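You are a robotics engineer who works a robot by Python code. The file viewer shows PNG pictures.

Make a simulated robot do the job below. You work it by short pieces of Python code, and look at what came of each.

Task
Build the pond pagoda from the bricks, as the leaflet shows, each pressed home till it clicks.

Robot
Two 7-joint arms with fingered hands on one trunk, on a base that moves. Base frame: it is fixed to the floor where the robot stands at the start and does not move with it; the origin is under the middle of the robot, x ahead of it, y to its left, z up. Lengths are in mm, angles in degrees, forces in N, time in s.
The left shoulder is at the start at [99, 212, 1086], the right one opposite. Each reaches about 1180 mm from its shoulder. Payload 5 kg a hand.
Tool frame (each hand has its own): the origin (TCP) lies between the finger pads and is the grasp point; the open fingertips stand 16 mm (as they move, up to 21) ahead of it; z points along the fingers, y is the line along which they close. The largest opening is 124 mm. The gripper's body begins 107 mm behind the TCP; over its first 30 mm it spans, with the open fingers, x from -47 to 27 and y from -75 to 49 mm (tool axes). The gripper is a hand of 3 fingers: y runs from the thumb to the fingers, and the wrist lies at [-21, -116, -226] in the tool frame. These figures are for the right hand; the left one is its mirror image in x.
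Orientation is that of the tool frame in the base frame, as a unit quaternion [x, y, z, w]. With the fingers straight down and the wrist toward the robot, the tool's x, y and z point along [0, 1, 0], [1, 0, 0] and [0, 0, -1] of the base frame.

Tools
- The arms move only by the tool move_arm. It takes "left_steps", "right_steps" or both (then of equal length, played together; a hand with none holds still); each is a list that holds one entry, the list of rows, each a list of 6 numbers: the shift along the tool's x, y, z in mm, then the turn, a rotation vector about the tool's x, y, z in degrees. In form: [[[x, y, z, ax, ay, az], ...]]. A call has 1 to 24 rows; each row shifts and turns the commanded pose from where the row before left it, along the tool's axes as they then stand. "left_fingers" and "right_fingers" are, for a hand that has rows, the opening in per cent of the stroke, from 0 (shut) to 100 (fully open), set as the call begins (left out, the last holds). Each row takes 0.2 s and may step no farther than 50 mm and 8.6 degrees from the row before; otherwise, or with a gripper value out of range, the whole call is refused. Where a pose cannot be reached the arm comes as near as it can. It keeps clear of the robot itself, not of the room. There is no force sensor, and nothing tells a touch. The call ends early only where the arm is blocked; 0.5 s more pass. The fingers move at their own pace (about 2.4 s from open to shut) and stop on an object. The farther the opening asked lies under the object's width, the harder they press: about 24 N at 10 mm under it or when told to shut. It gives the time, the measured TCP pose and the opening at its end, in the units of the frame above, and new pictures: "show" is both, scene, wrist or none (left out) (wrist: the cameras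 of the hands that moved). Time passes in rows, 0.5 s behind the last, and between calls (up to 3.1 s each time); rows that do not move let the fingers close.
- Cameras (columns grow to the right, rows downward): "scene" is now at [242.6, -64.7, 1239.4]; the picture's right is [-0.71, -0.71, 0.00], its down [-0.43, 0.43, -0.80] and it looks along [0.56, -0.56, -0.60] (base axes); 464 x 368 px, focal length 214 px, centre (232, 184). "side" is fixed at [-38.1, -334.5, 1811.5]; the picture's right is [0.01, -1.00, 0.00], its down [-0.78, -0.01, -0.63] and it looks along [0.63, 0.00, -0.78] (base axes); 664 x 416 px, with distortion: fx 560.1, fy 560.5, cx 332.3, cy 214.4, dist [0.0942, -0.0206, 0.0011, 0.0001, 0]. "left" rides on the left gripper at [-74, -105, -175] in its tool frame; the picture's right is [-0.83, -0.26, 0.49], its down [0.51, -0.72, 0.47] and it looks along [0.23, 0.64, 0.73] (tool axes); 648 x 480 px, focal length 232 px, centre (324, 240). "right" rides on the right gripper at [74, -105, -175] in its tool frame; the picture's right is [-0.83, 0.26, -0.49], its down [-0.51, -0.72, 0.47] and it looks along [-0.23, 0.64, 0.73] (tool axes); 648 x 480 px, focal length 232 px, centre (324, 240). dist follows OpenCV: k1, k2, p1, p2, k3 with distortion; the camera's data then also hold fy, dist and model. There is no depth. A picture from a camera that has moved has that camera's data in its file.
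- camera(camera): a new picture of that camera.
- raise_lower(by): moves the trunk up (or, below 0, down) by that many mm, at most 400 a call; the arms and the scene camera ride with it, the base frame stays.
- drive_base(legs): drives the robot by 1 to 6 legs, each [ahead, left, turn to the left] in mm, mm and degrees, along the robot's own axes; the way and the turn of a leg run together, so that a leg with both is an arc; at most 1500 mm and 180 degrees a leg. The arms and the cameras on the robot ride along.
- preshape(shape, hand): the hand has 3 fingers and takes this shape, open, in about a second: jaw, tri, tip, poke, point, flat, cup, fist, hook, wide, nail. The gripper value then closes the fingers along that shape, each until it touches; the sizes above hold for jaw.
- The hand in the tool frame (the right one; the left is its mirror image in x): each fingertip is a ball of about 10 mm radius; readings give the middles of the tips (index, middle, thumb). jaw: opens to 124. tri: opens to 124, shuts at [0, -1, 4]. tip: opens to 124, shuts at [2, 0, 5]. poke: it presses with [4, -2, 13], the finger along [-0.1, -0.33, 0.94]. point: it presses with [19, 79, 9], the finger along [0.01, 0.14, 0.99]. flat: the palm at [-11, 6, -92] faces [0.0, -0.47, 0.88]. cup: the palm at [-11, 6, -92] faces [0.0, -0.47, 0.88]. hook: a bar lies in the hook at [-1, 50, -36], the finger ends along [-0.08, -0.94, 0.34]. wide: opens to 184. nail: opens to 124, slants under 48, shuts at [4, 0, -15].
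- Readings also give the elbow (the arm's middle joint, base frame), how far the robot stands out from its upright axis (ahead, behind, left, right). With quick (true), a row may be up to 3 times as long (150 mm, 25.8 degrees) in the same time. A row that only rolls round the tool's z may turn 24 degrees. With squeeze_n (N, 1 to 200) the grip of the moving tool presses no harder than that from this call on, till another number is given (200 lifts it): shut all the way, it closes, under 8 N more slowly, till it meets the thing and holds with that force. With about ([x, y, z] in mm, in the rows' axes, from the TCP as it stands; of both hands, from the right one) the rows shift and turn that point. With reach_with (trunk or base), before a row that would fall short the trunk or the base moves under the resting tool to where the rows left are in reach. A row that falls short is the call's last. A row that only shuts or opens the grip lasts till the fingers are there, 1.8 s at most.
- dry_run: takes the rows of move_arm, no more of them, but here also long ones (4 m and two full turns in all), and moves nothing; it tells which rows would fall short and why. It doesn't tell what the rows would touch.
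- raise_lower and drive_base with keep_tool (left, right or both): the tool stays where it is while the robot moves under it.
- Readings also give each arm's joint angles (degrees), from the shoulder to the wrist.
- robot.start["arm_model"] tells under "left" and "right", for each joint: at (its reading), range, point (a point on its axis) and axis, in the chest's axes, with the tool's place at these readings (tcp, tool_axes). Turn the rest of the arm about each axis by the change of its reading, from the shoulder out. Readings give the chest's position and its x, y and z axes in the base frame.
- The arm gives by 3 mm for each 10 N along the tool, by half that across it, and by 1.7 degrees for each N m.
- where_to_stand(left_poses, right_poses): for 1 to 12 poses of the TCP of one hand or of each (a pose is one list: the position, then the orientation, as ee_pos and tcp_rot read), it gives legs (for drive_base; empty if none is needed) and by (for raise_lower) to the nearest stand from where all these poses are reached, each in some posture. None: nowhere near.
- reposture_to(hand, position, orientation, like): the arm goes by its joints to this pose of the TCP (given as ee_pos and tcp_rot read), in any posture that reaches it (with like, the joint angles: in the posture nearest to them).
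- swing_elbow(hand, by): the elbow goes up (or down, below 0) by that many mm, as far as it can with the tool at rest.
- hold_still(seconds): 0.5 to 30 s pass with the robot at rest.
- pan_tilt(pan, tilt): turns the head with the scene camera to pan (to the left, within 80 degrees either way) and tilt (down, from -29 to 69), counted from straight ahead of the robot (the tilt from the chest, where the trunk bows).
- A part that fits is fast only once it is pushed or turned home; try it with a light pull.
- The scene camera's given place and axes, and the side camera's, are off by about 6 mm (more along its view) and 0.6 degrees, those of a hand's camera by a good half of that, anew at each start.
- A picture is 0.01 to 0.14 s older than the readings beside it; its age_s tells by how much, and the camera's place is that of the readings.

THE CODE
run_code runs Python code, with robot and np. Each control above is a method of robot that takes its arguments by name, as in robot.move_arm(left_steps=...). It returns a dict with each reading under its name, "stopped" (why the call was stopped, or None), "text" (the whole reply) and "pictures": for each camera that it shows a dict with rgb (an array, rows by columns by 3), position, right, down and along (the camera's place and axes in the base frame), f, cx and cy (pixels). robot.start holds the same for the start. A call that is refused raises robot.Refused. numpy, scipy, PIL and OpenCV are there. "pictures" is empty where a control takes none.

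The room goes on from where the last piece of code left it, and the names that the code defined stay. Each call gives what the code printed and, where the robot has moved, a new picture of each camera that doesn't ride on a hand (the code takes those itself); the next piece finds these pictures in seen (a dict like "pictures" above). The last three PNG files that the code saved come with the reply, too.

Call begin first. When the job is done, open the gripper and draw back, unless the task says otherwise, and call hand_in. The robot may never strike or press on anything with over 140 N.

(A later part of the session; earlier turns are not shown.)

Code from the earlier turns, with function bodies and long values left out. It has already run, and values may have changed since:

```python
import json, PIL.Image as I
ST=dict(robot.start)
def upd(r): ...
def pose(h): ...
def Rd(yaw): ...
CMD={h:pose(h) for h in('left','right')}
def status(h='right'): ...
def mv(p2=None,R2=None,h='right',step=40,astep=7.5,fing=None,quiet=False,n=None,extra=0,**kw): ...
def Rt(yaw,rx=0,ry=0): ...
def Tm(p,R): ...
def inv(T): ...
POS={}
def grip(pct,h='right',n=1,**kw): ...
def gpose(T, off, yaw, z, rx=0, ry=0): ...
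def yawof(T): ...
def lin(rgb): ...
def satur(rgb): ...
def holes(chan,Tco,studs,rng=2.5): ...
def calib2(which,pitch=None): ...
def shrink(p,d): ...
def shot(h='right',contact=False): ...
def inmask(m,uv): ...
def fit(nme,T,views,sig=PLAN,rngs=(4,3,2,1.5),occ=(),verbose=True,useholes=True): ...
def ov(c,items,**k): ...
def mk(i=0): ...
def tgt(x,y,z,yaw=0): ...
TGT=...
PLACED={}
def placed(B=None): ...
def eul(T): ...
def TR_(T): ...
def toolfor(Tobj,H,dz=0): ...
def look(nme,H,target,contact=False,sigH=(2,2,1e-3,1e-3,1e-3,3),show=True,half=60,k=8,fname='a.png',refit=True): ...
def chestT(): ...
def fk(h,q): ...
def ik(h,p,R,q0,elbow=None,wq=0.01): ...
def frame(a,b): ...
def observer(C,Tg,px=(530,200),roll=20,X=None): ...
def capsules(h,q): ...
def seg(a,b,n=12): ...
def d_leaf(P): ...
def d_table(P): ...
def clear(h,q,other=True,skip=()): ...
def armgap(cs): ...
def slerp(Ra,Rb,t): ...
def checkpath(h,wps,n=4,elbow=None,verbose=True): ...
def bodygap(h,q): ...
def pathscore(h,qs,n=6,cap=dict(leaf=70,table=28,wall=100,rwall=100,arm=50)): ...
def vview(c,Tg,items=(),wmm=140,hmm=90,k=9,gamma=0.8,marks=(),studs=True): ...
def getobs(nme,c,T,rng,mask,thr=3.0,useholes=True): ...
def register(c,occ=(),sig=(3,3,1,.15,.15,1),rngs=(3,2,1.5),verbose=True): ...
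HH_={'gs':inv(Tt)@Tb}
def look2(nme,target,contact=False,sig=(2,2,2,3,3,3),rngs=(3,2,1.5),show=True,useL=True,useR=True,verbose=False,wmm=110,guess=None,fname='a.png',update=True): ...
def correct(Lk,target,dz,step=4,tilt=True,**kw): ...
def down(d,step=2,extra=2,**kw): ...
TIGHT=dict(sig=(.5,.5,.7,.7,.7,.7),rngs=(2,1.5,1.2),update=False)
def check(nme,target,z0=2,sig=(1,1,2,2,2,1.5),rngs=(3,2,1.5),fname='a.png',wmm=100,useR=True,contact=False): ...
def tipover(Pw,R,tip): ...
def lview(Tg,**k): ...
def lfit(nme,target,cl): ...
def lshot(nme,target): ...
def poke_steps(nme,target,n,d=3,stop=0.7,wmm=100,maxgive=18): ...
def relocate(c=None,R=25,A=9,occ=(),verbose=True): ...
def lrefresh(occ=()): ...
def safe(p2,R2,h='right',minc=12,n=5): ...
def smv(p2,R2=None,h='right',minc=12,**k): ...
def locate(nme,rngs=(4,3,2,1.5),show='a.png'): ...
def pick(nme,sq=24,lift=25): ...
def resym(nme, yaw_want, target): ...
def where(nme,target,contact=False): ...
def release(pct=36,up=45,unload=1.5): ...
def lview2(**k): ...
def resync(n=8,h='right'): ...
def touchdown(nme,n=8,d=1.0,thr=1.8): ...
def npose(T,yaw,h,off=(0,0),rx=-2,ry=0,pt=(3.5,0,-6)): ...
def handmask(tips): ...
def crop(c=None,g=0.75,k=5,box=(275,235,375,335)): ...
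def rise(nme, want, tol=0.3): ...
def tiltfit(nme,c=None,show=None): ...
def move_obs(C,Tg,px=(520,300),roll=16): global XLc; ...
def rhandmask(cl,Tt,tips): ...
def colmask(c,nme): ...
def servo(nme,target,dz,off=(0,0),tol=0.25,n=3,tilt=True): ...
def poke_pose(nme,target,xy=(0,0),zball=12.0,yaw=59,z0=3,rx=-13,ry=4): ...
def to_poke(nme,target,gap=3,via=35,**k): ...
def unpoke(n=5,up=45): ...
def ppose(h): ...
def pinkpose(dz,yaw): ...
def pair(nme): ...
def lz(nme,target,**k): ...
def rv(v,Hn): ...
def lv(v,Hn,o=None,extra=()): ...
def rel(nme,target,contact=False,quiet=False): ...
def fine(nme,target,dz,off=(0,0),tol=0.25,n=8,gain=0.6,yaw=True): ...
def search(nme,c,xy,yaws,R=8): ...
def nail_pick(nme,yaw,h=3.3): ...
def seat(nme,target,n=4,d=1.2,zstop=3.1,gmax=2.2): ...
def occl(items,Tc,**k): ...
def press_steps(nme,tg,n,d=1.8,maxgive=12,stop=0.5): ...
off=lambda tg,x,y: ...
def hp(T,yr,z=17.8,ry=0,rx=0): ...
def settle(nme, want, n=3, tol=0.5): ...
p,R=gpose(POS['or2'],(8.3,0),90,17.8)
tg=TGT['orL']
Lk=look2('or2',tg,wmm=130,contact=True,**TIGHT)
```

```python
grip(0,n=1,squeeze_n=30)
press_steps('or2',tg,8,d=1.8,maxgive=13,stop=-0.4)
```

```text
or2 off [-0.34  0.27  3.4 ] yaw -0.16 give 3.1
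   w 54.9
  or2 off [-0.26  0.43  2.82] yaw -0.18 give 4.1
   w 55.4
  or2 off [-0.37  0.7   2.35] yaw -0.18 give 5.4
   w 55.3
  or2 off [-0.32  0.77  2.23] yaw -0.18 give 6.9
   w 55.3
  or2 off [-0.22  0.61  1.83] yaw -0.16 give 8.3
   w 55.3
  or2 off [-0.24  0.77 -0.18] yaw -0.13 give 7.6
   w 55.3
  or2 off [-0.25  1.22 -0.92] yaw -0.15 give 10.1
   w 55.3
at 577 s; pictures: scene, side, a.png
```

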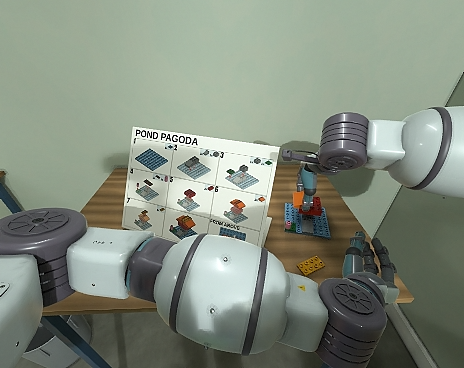

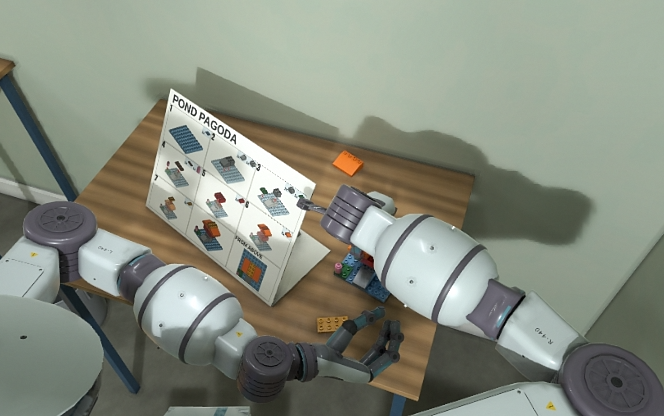

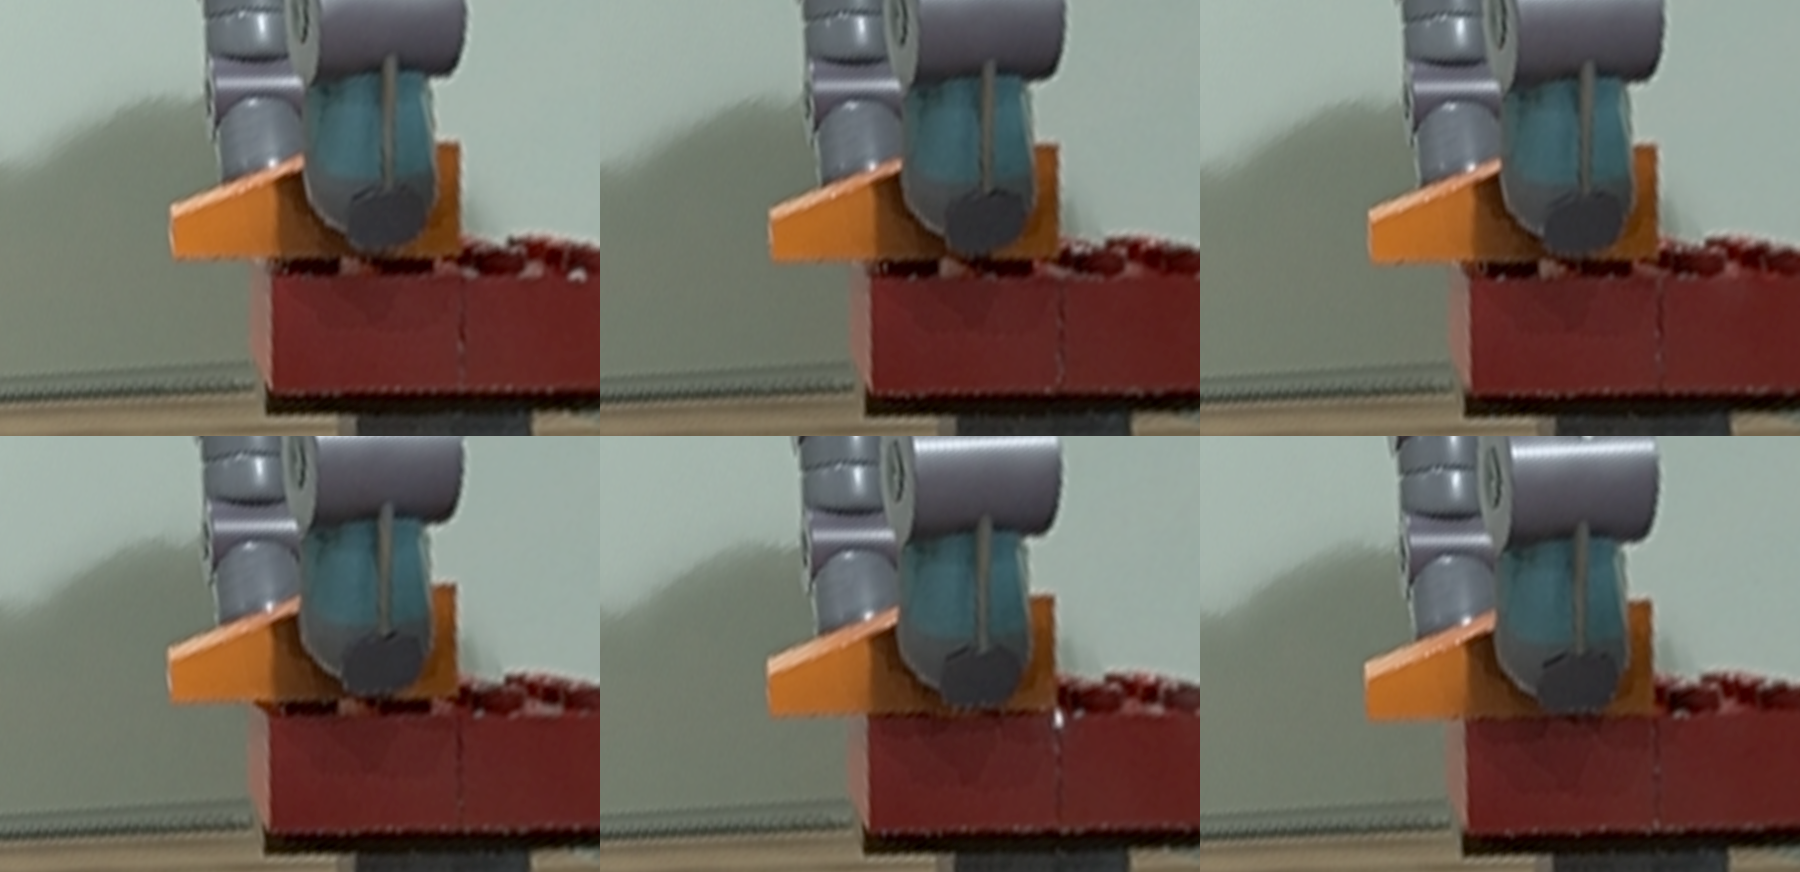

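```python
press_steps('or2',tg,1,d=1.5,maxgive=13,stop=-9)
g=pose('right')[0][2]-CMD['right'][0][2];down(-(g-0.7),step=1.5);grip(63,n=2);mv(CMD['right'][0]+[0,0,14],step=4,quiet=True);smv(CMD['right'][0]+[-3,-12,22],step=10)
smv([665,-440,900],Rd(0),step=15,extra=1)
occ=[('or2',POS['base']@tg)]
relocate(occ=occ);lrefresh(occ);Lk=check('or2',tg,z0=0.3,wmm=130)
```

```text
or2 off [-0.22  1.28 -1.34] yaw -0.16 give 11.4
   w 55.4
right [ 651.8 -416.   883.3] elbow [221.9, -676.6, 1093.8] err [ 0.53 -2.14 -0.2 ] {'leaf': (50, 'cam')}
right [ 664.4 -441.9  900.2] elbow [170.7, -687.8, 1089.3] err [-0.6 -1.9  0.2] {}
  fit base edges 44 holes 9 med 0.11 dx [ 4.47 -0.85  0.21  0.02  0.02 -3.95] -> [ 644.66 -415.18  761.01] [  0.02   0.02 -32.67]
base moved [0.46 0.18 0.  ] 0.05 now [ 644.66 -415.18  760.8 ] -32.67
  fit base edges 64 holes 2 med 0.15 dx [-0.7  -0.57 -0.09 -0.06 -0.03  0.14] -> [ 643.76 -415.29  760.71] [ -0.06  -0.03 -32.53]
or2 rel [-0.94 -0.16 -0.05] [0.14 0.11 0.2 ] | inhand [46.65 -6.71 68.71] | n [170, 153] med 0.17 | base [-0.   -0.06  0.01] 0.04 | tool-cmd [-0.26 -0.6  -0.05] w 78.9
at 586 s; pictures: scene, side, a.png
```

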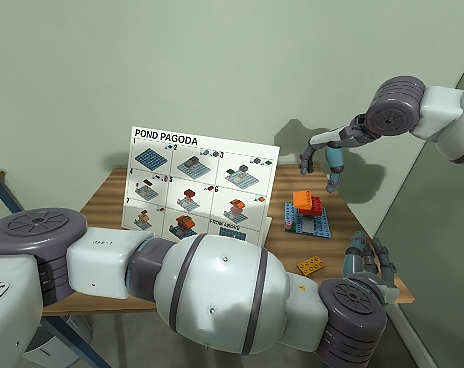

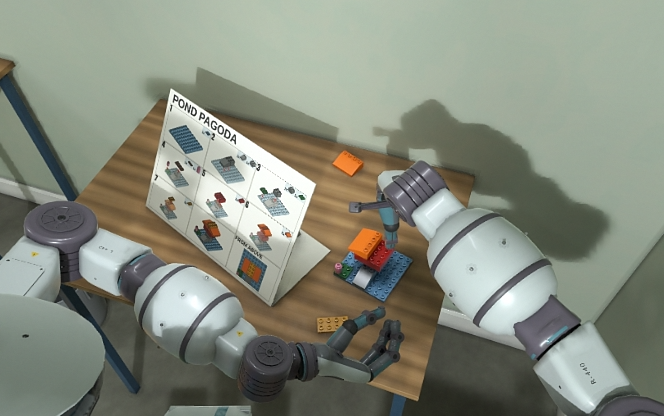

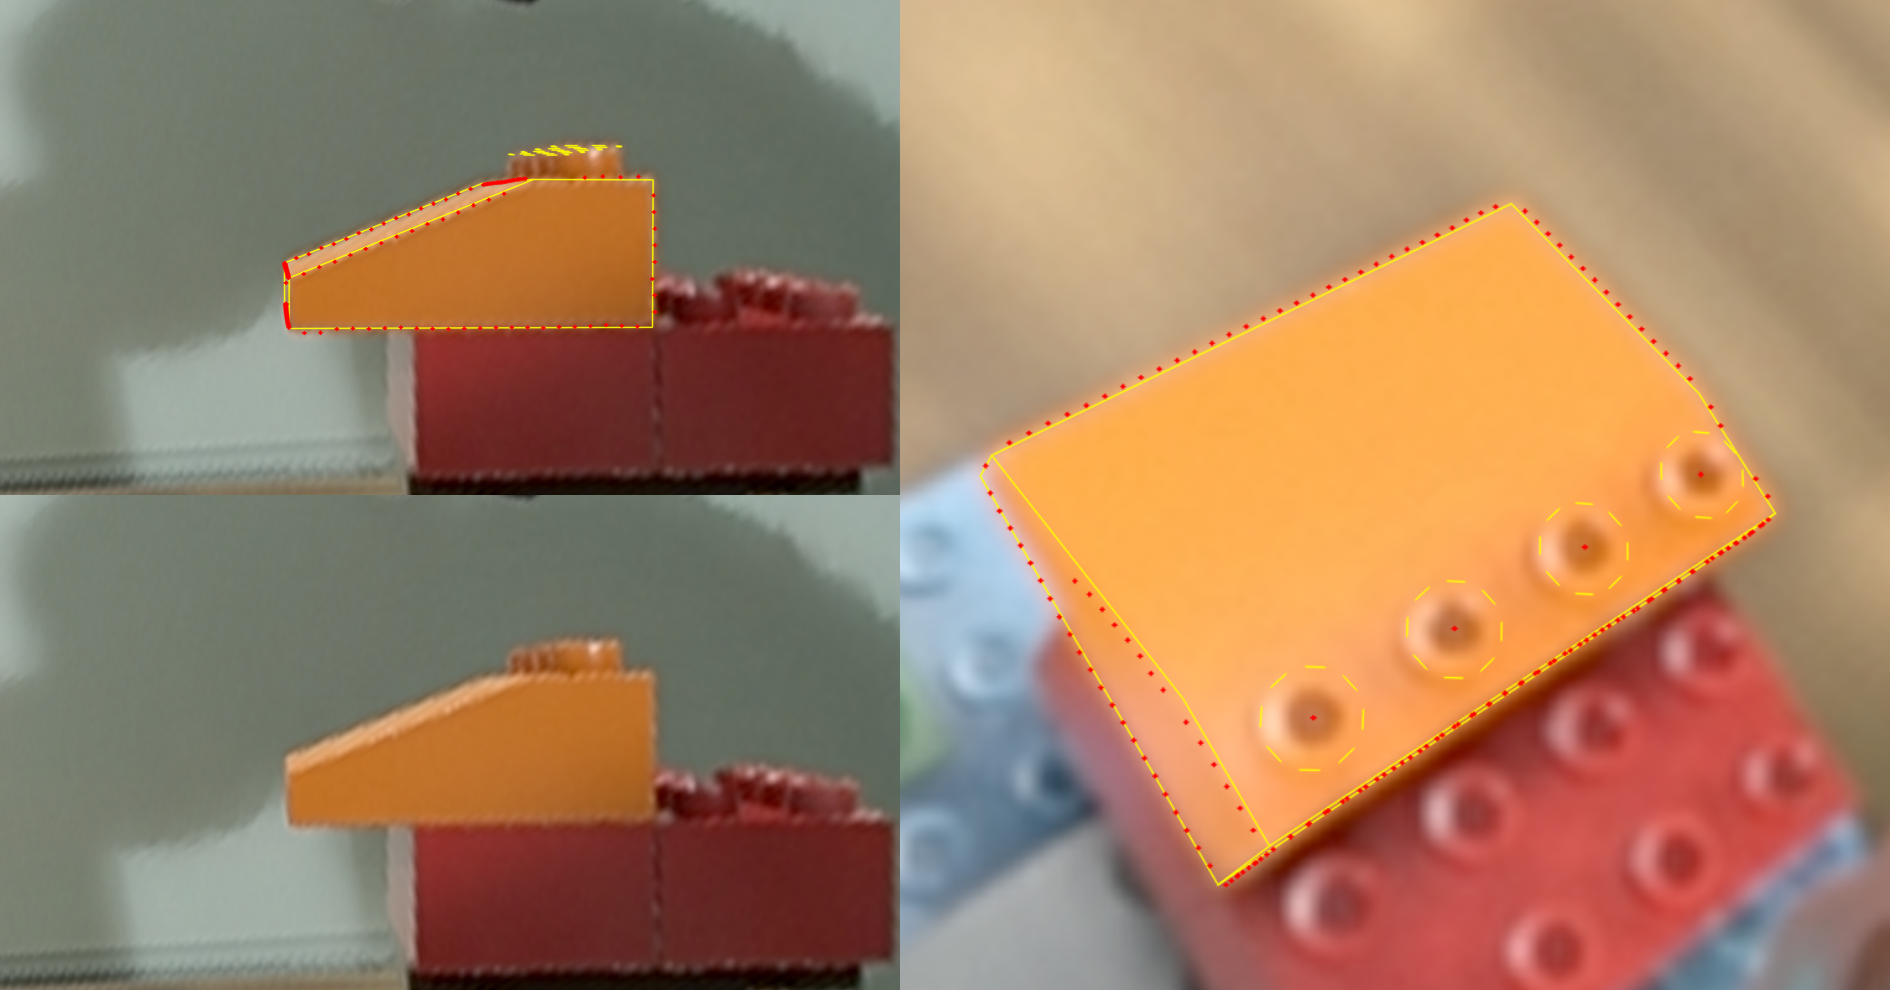

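```python
PLACED['or2']=TGT['orL'];B=POS['base']
for ry in (-6,-9):
    print('ry',ry)
    checkpath('right',[((800,-420,900),Rd(40)),hp(POS['or1'],90,90,ry),hp(POS['or1'],90,19,ry)],n=2)
    checkpath('right',[((720,-470,910),Rd(50)),((690,-470,910),Rd(100)),hp(B@TGT['orR'],90,50,ry),hp(B@TGT['orR'],90,19,ry)],n=3)
print(clear('right',ST['right_joint angles']))
```

```text
ry -6
[ 800. -420.  900.] [123.  69. -81.  91. 101. -61. -20.] [ 305. -645. 1082.] {'leaf': (125, 'cam'), 'table': (188, 'palm'), 'wall': (146, 'palm'), 'rwall': (229, 'upper'), 'arm': (142, 'upper')}
[ 958.5  -368.74  850.8 ] [121.  48. -81.  64. 102. -59. -40.] [ 447. -541. 1060.] {'leaf': (110, 'bulge'), 'table': (138, 'palm'), 'wall': (23, 'palm'), 'rwall': (373, 'upper'), 'arm': (95, 'upper')}
[ 958.5  -368.74  779.8 ] [116.  47. -82.  63. 102. -55. -42.] [ 446. -538. 1029.] {'leaf': (101, 'bulge'), 'table': (67, 'palm'), 'wall': (23, 'palm'), 'rwall': (376, 'upper'), 'arm': (83, 'upper')}
worst {'leaf': (101, 'bulge'), 'table': (67, 'palm'), 'wall': (23, 'palm'), 'rwall': (177, 'upper'), 'arm': (83, 'upper')}
[ 720. -470.  910.] [125.  78. -83.  96. 111. -65. -36.] [ 233. -673. 1089.] {'leaf': (136, 'palm'), 'table': (198, 'palm'), 'wall': (207, 'palm'), 'rwall': (179, 'upper'), 'arm': (155, 'upper')}
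[ 690. -470.  910.] [123.  70. -80.  84. 125. -93. -83.] [ 296. -649. 1084.] {'leaf': (107, 'fing'), 'table': (198, 'palm'), 'wall': (153, 'fore'), 'rwall': (222, 'upper'), 'arm': (144, 'upper')}
[ 636.03 -428.65  881.2 ] [ 121.   67.  -80.   92.  124. -109. -118.] [ 315. -640. 1073.] {'leaf': (94, 'palm'), 'table': (169, 'palm'), 'wall': (180, 'fore'), 'rwall': (237, 'upper'), 'arm': (74, 'fing')}
[ 636.03 -428.65  850.2 ] [ 119.   67.  -81.   92.  122. -107. -120.] [ 314. -640. 1064.] {'leaf': (103, 'palm'), 'table': (138, 'palm'), 'wall': (180, 'fore'), 'rwall': (237, 'upper'), 'arm': (68, 'fing')}
worst {'leaf': (94, 'palm'), 'table': (138, 'palm'), 'wall': (153, 'fore'), 'rwall': (149, 'upper'), 'arm': (68, 'fing')}
ry -9
[ 800. -420.  900.] [123.  69. -81.  91. 101. -61. -20.] [ 305. -645. 1082.] {'leaf': (125, 'cam'), 'table': (188, 'palm'), 'wall': (146, 'palm'), 'rwall': (229, 'upper'), 'arm': (142, 'upper')}
[ 958.5  -368.74  850.8 ] [121.  49. -82.  67.  99. -57. -38.] [ 441. -548. 1061.] {'leaf': (106, 'bulge'), 'table': (138, 'palm'), 'wall': (26, 'fing'), 'rwall': (365, 'upper'), 'arm': (98, 'upper')}
[ 958.5  -368.74  779.8 ] [116.  48. -82.  66.  99. -52. -41.] [ 441. -544. 1031.] {'leaf': (98, 'bulge'), 'table': (67, 'palm'), 'wall': (26, 'fing'), 'rwall': (368, 'upper'), 'arm': (87, 'upper')}
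worst {'leaf': (98, 'bulge'), 'table': (67, 'palm'), 'wall': (26, 'fing'), 'rwall': (177, 'upper'), 'arm': (87, 'upper')}
[ 720. -470.  910.] [125.  78. -83.  96. 111. -65. -36.] [ 233. -673. 1089.] {'leaf': (136, 'palm'), 'table': (198, 'palm'), 'wall': (207, 'palm'), 'rwall': (179, 'upper'), 'arm': (155, 'upper')}
[ 690. -470.  910.] [123.  70. -80.  84. 125. -93. -83.] [ 296. -649. 1084.] {'leaf': (107, 'fing'), 'table': (198, 'palm'), 'wall': (153, 'fore'), 'rwall': (222, 'upper'), 'arm': (144, 'upper')}
[ 636.03 -428.65  881.2 ] [ 120.   68.  -80.   92.  124. -107. -120.] [ 307. -644. 1072.] {'leaf': (99, 'palm'), 'table': (168, 'palm'), 'wall': (183, 'fore'), 'rwall': (231, 'upper'), 'arm': (74, 'fing')}
[ 636.03 -428.65  850.2 ] [ 118.   69.  -81.   92.  123. -105. -122.] [ 306. -644. 1064.] {'leaf': (107, 'palm'), 'table': (137, 'palm'), 'wall': (183, 'fore'), 'rwall': (230, 'upper'), 'arm': (67, 'fing')}
worst {'leaf': (98, 'palm'), 'table': (137, 'palm'), 'wall': (153, 'fore'), 'rwall': (149, 'upper'), 'arm': (67, 'fing')}
{'leaf': (106, 'palm'), 'table': (186, 'palm'), 'wall': (250, 'fing'), 'rwall': (146, 'upper'), 'arm': (111, 'thumb')}
at 586 s; pictures: none, as the robot has not moved
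```

```python
smv((800,-430,905),Rt(40,0,-4),step=25)
G=lambda: gpose(POS['or1'],(7.3,0),90,19.2,0,-7)
p,R=G();smv(p+[-25,5,70],R,step=20,extra=1);c=locate('or1',show=None)
p,R=G();smv(p+[0,0,30],R,step=10,extra=1);c=locate('or1');status()
I.fromarray(c['rgb']).save('b.png')
```

```text
right [ 799.5 -431.7  905.2] elbow [293.3, -647.4, 1092.4] err [-0.5 -1.7  0.2] {}
right [ 932.6 -363.5  849.5] elbow [425.7, -563.8, 1076.9] err [-0.37 -0.22 -0.5 ] {'wall': (51, 'palm')}
  fit or1 edges 114 holes 3 med 0.12 dx [-0.96  2.68 -0.    0.   -0.    0.4 ] -> [ 953.46 -360.85  760.8 ] [  0.     0.   -40.35]
  in tool [-2.85 15.44 90.18]
right [ 959.3 -366.8  808. ] elbow [447.9, -540.9, 1055.8] err [ 0.28 -1.22 -2.  ] {'wall': (25, 'palm')}
  fit or1 edges 105 holes 4 med 0.14 dx [ 0.19 -0.15 -0.    0.   -0.   -0.12] -> [ 953.5  -361.09  760.8 ] [  0.     0.   -40.47]
  in tool [13.35  0.15 47.08]
t592 right [ 959.3 -366.8  808. ] err [ 0.28 -1.22 -2.  ] [-0.28 -0.1   0.03] w 78.7 q [120.9, 47.7, -86.9, 64.3, 104.9, -53.9, -41.6] elbow [ 447.9 -540.9 1055.8] wall 444
at 592 s; pictures: scene, side, a.png, b.png
```

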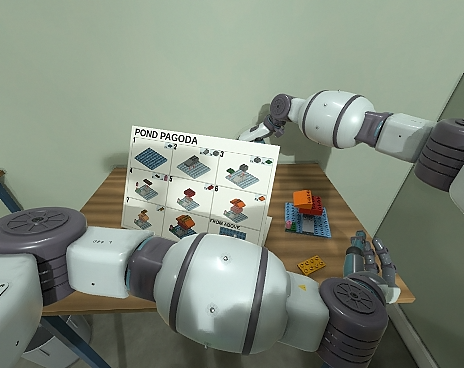

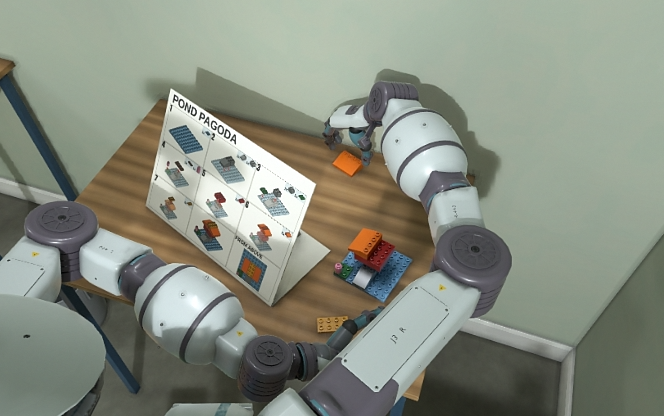

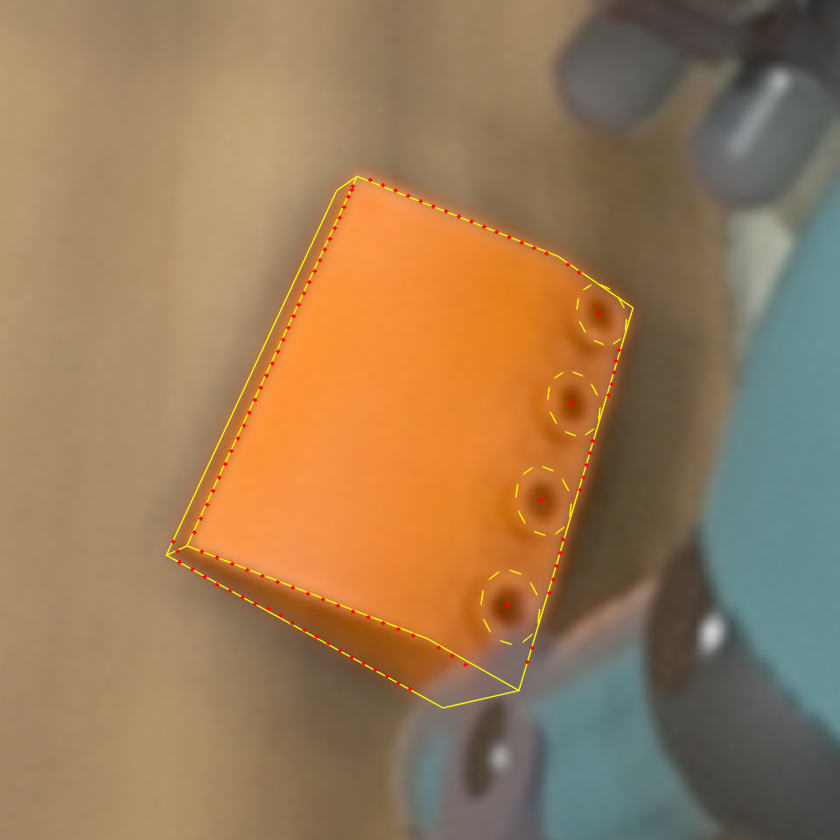

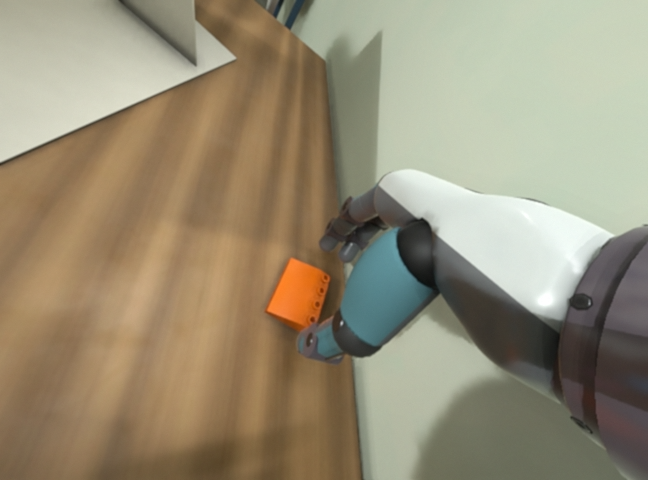

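```python
p,R=G();want=(inv(Tm(p,R))@POS['or1'])[:2,3];print(want)
smv(p+[0,0,0.5],R,step=8,extra=2);settle('or1',want+[0,-0.8]);status()
pick('or1',sq=24)
```

```text
[ 9.59 -0.  ]
right [ 960.  -367.5  779.2] elbow [448.4, -539.8, 1044.8] err [ 0.95 -1.67 -1.3 ] {'table': (69, 'palm'), 'wall': (23, 'palm'), 'arm': (89, 'upper')}
  fit or1 edges 108 holes 2 med 0.09 dx [ 0.21  0.12  0.    0.    0.   -0.23] -> [ 953.74 -361.14  760.8 ] [  0.    0.  -40.7]
  in tool [10.04  0.36 18.15]
  fit or1 edges 109 holes 3 med 0.13 dx [-0.22  0.33  0.    0.    0.   -0.1 ] -> [ 953.79 -360.75  760.8 ] [  0.    0.  -40.8]
  in tool [ 9.55 -0.4  18.79]
t594 right [ 960.1 -365.3  781.2] err [ 0.71 -0.41  0.7 ] [-0.12 -0.05 -0.11] w 78.7 q [119.0, 47.2, -87.5, 63.5, 105.2, -51.8, -42.8] elbow [ 448.4 -539.8 1044.8] wall 445
w 57.3 [[12.7, 38.2, 5.1], [-12.2, 38.4, 5.5], [-0.8, -41.1, 4.9]]
  fit or1 edges 75 holes 2 med 0.09 dx [-0.09  0.47 -0.    0.   -0.    0.22] -> [ 953.98 -360.32  760.8 ] [ -0.04  -0.01 -40.51]
  fit or1 edges 77 holes 2 med 0.10 dx [ 0.11 -0.34 -0.    0.   -0.    0.28] -> [ 953.4  -360.67  785.48] [ -0.03  -0.01 -40.24]
H [ 9.64  0.08 18.78] [ 9.53 -0.26 18.8 ] w 56.3
at 596 s; pictures: scene, side, p.png
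```

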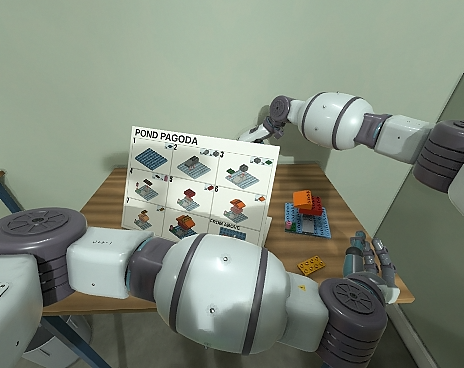

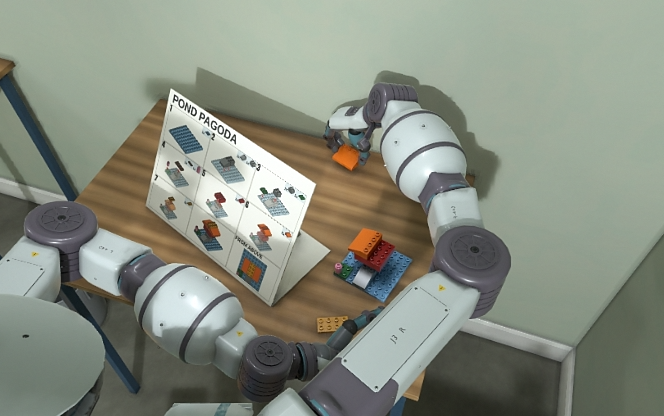

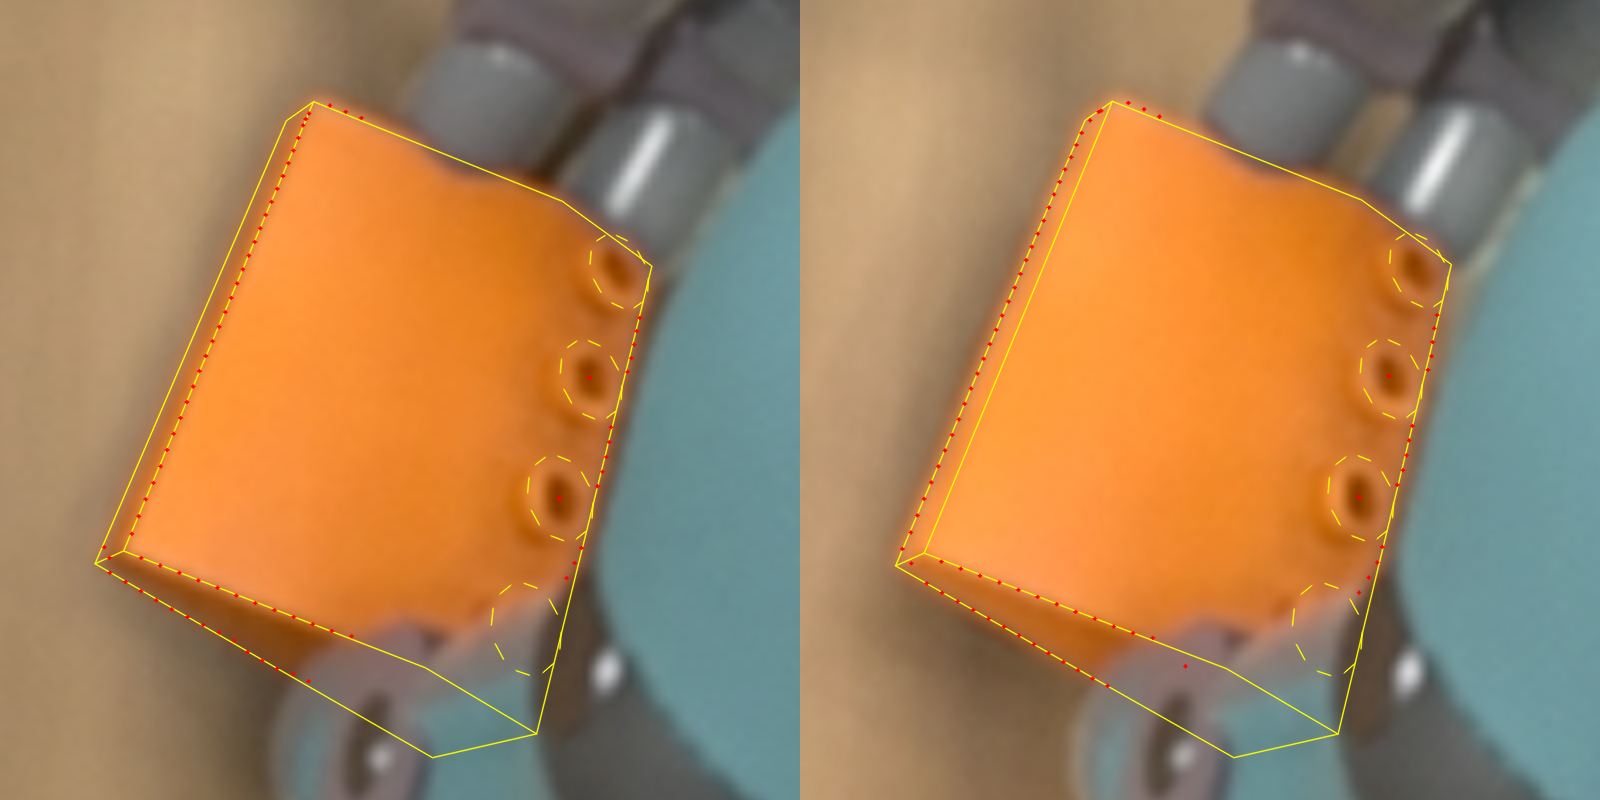

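```python
smv(CMD['right'][0]+[-25,3,55],step=15)
smv((800,-450,905),Rt(50,0,-7),step=25)
smv((700,-490,905),Rt(100,0,-7),step=20,astep=5)
tg=TGT['orR']
ph,Rh=toolfor(POS['base']@off(tg,0,-25),HH_['or1'],40)
smv(ph,Rh,step=15,astep=4,extra=1);status()
resync(6)
smv(*toolfor(POS['base']@off(tg,0,-9),HH_['or1'],14),step=8,extra=2);status()
Lk=look2('or1',tg,wmm=140)
```

```text
right [ 934.7 -362.3  860.3] elbow [426.6, -559.6, 1077.0] err [ 0.31 -0.41 -0.2 ] {'wall': (49, 'palm')}
right [ 798.8 -450.4  904.8] elbow [293.0, -649.1, 1091.4] err [-1.2 -0.4 -0.2] {}
right [ 700.7 -491.1  903. ] elbow [274.0, -656.5, 1083.8] err [ 0.7 -1.1 -2. ] {}
right [ 622.5 -452.8  889.9] elbow [292.2, -652.6, 1081.0] err [ 0.64 -2.52 -1.12] {'arm': (67, 'fing')}
t605 right [ 622.5 -452.8  889.9] err [ 0.64 -2.52 -1.12] [ 0.23  0.02 -0.06] w 55.6 q [122.8, 70.3, -81.6, 92.1, 124.8, -109.8, -119.8] elbow [ 292.2 -652.6 1081. ] wall 288
resync [ 0.05 -0.88 -0.57] [-0.05 -0.03  0.07]
right [ 630.4 -437.4  863.3] elbow [303.1, -644.3, 1071.3] err [-0.1  -0.59 -1.72] {'arm': (67, 'fing')}
t607 right [ 630.4 -437.4  863.3] err [-0.1  -0.59 -1.72] [ 0.19  0.13 -0.31] w 55.6 q [122.0, 68.9, -83.8, 92.0, 124.1, -106.7, -120.3] elbow [ 303.1 -644.3 1071.3] wall 299
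or1 rel [-7.48 -0.64 14.05] [-0.31  0.72 -0.71] | inhand [ 9.87 -0.98 17.56] | n [100, 71] med 0.10 | base [ 0.06 -2.19  0.27] 0.28 | tool-cmd [ 1.1   1.67 -1.12] w 55.6
at 607 s; pictures: scene, side, a.png
```

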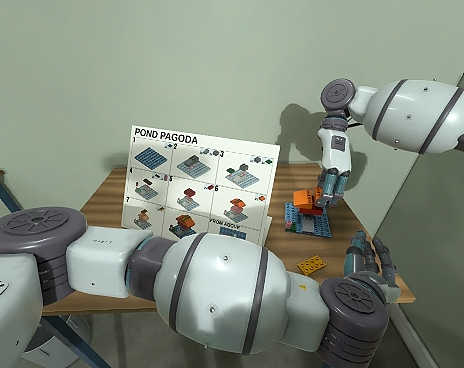

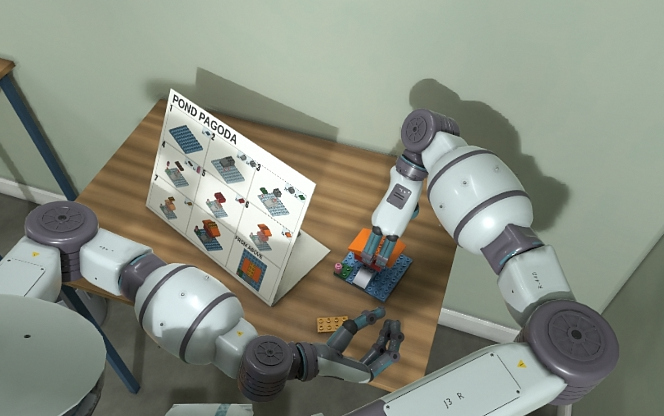

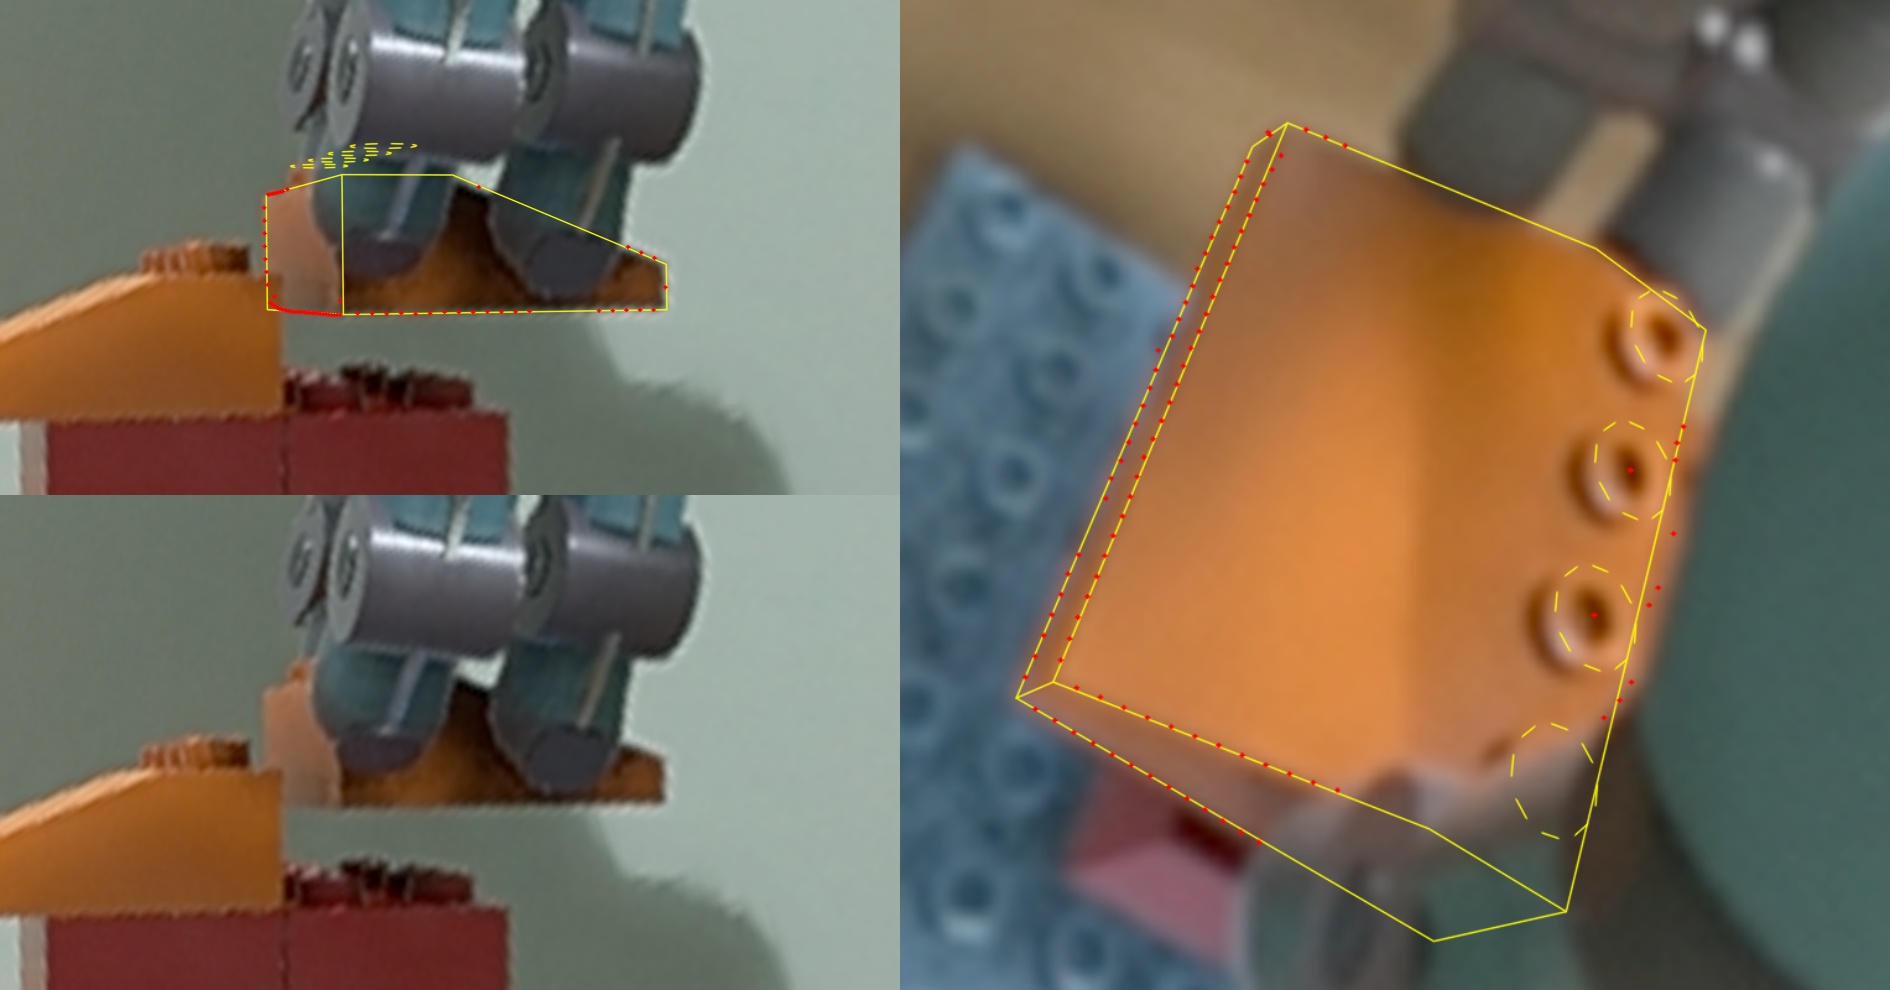

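```python
correct(Lk,off(tg,0,-1.2),7.5,step=3,tilt=False)
fine('or1',tg,6.5,off=(0,-0.6),n=3,tol=0.35)
Lk=look2('or1',tg,wmm=120,**TIGHT)
c=Lk['c'];I.fromarray(ov(c,[('or1',Lk['Tb']),('red2',POS['base']@TGT['redR']),('base',POS['base'])],gamma=0.7,half=75,k=7)).save('b.png')
```

```text
or1 off [ 0.5  -1.6   8.14] yaw -0.23 give 0.2
  or1 off [-0.63 -1.03  7.38] yaw 0.26 give 1.1
  or1 off [ 0.32 -0.75  7.23] yaw 0.29 give 0.7
or1 rel [-0.82 -0.05  5.58] [ 0.41  0.73 -0.54] | inhand [10.11 -0.76 18.04] | n [94, 61] med 0.15 | base [-0.11 -1.55  0.21] 0.37 | tool-cmd [ 1.22  1.15 -0.59] w 54.9
at 610 s; pictures: scene, side, a.png, b.png
```

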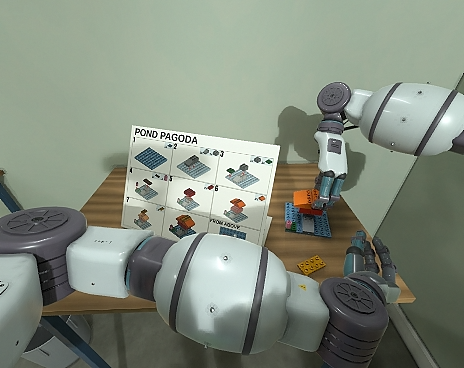

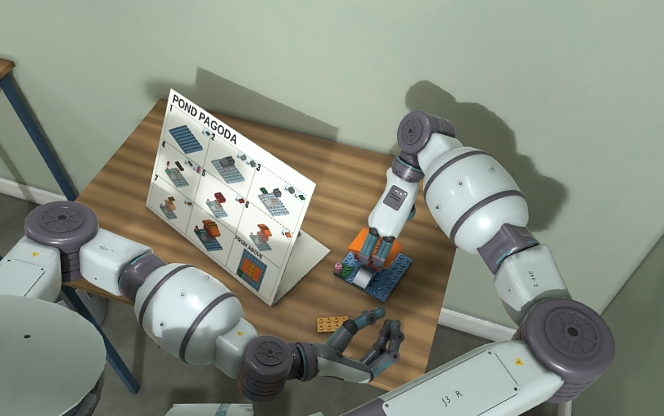

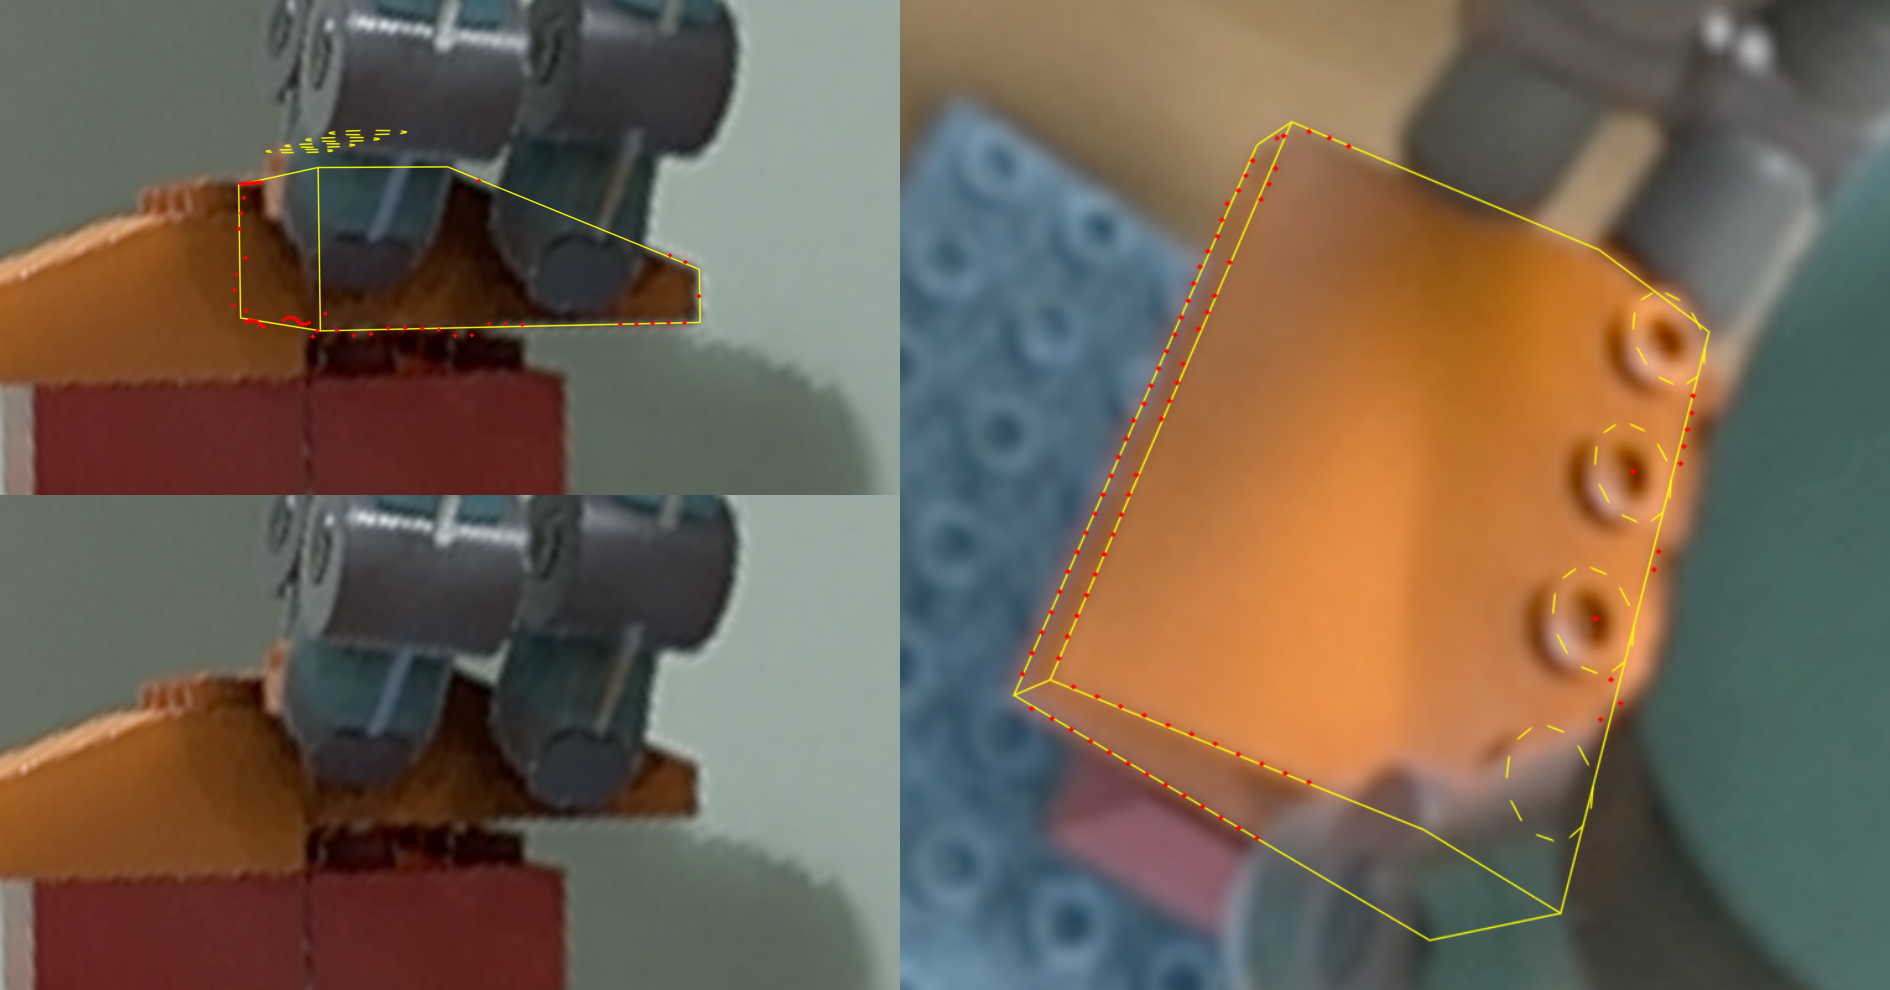

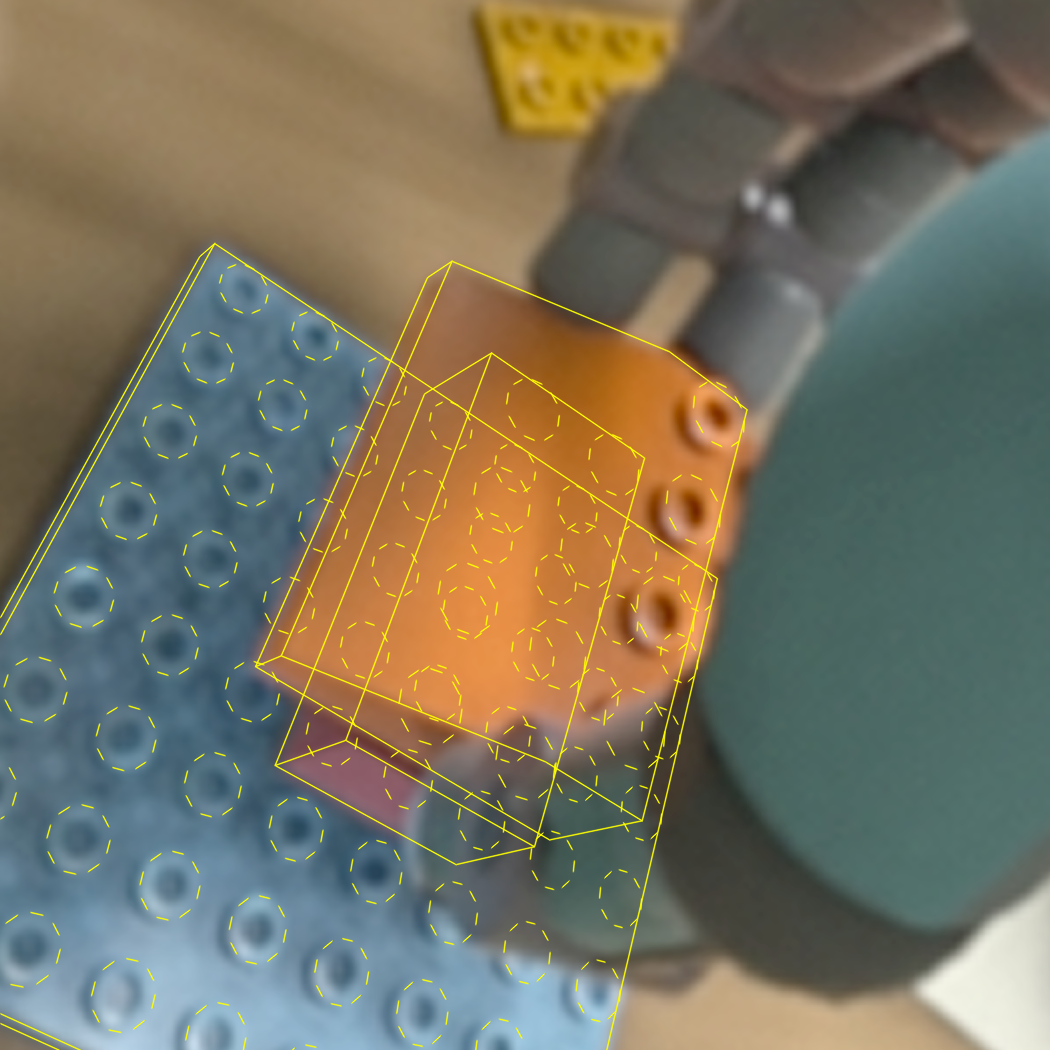

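```python
fine('or1',tg,6.0,off=(0,0.15),n=3,tol=0.3)
rel('or1',tg)
seat('or1',tg,n=5,zstop=3.2)
Lk=look2('or1',tg,wmm=120,contact=True,**TIGHT)
```

```text
or1 off [ 0.28 -0.69  6.13] yaw -0.26 give -0.7
  or1 off [0.07 0.46 5.96] yaw -0.24 give 0.7
  or1 off [0.07 0.42 5.97] yaw 0.30 give 0.6
  or1 off [0.09 0.37 6.1 ] yaw 0.30 give 0.6
  or1 off [-0.05  0.3   5.11] yaw 0.15 give 0.5
  or1 off [-0.03  0.18  4.7 ] yaw 0.14 give 1.2
  or1 off [-0.05  0.26  4.04] yaw 0.11 give 0.6
  or1 off [-0.13 -0.05  3.68] yaw 0.12 give 1.4
  or1 off [-0.12 -0.13  3.72] yaw 0.13 give 2.6
or1 rel [ 0.05 -0.17  3.77] [-0.93  0.38 -0.2 ] | inhand [ 9.7  -1.28 17.53] | n [90, 57] med 0.13 | base [ 0.42 -2.   -0.33] 0.32 | tool-cmd [1.11 1.42 3.1 ] w 55.1
at 615 s; pictures: scene, side, a.png
```

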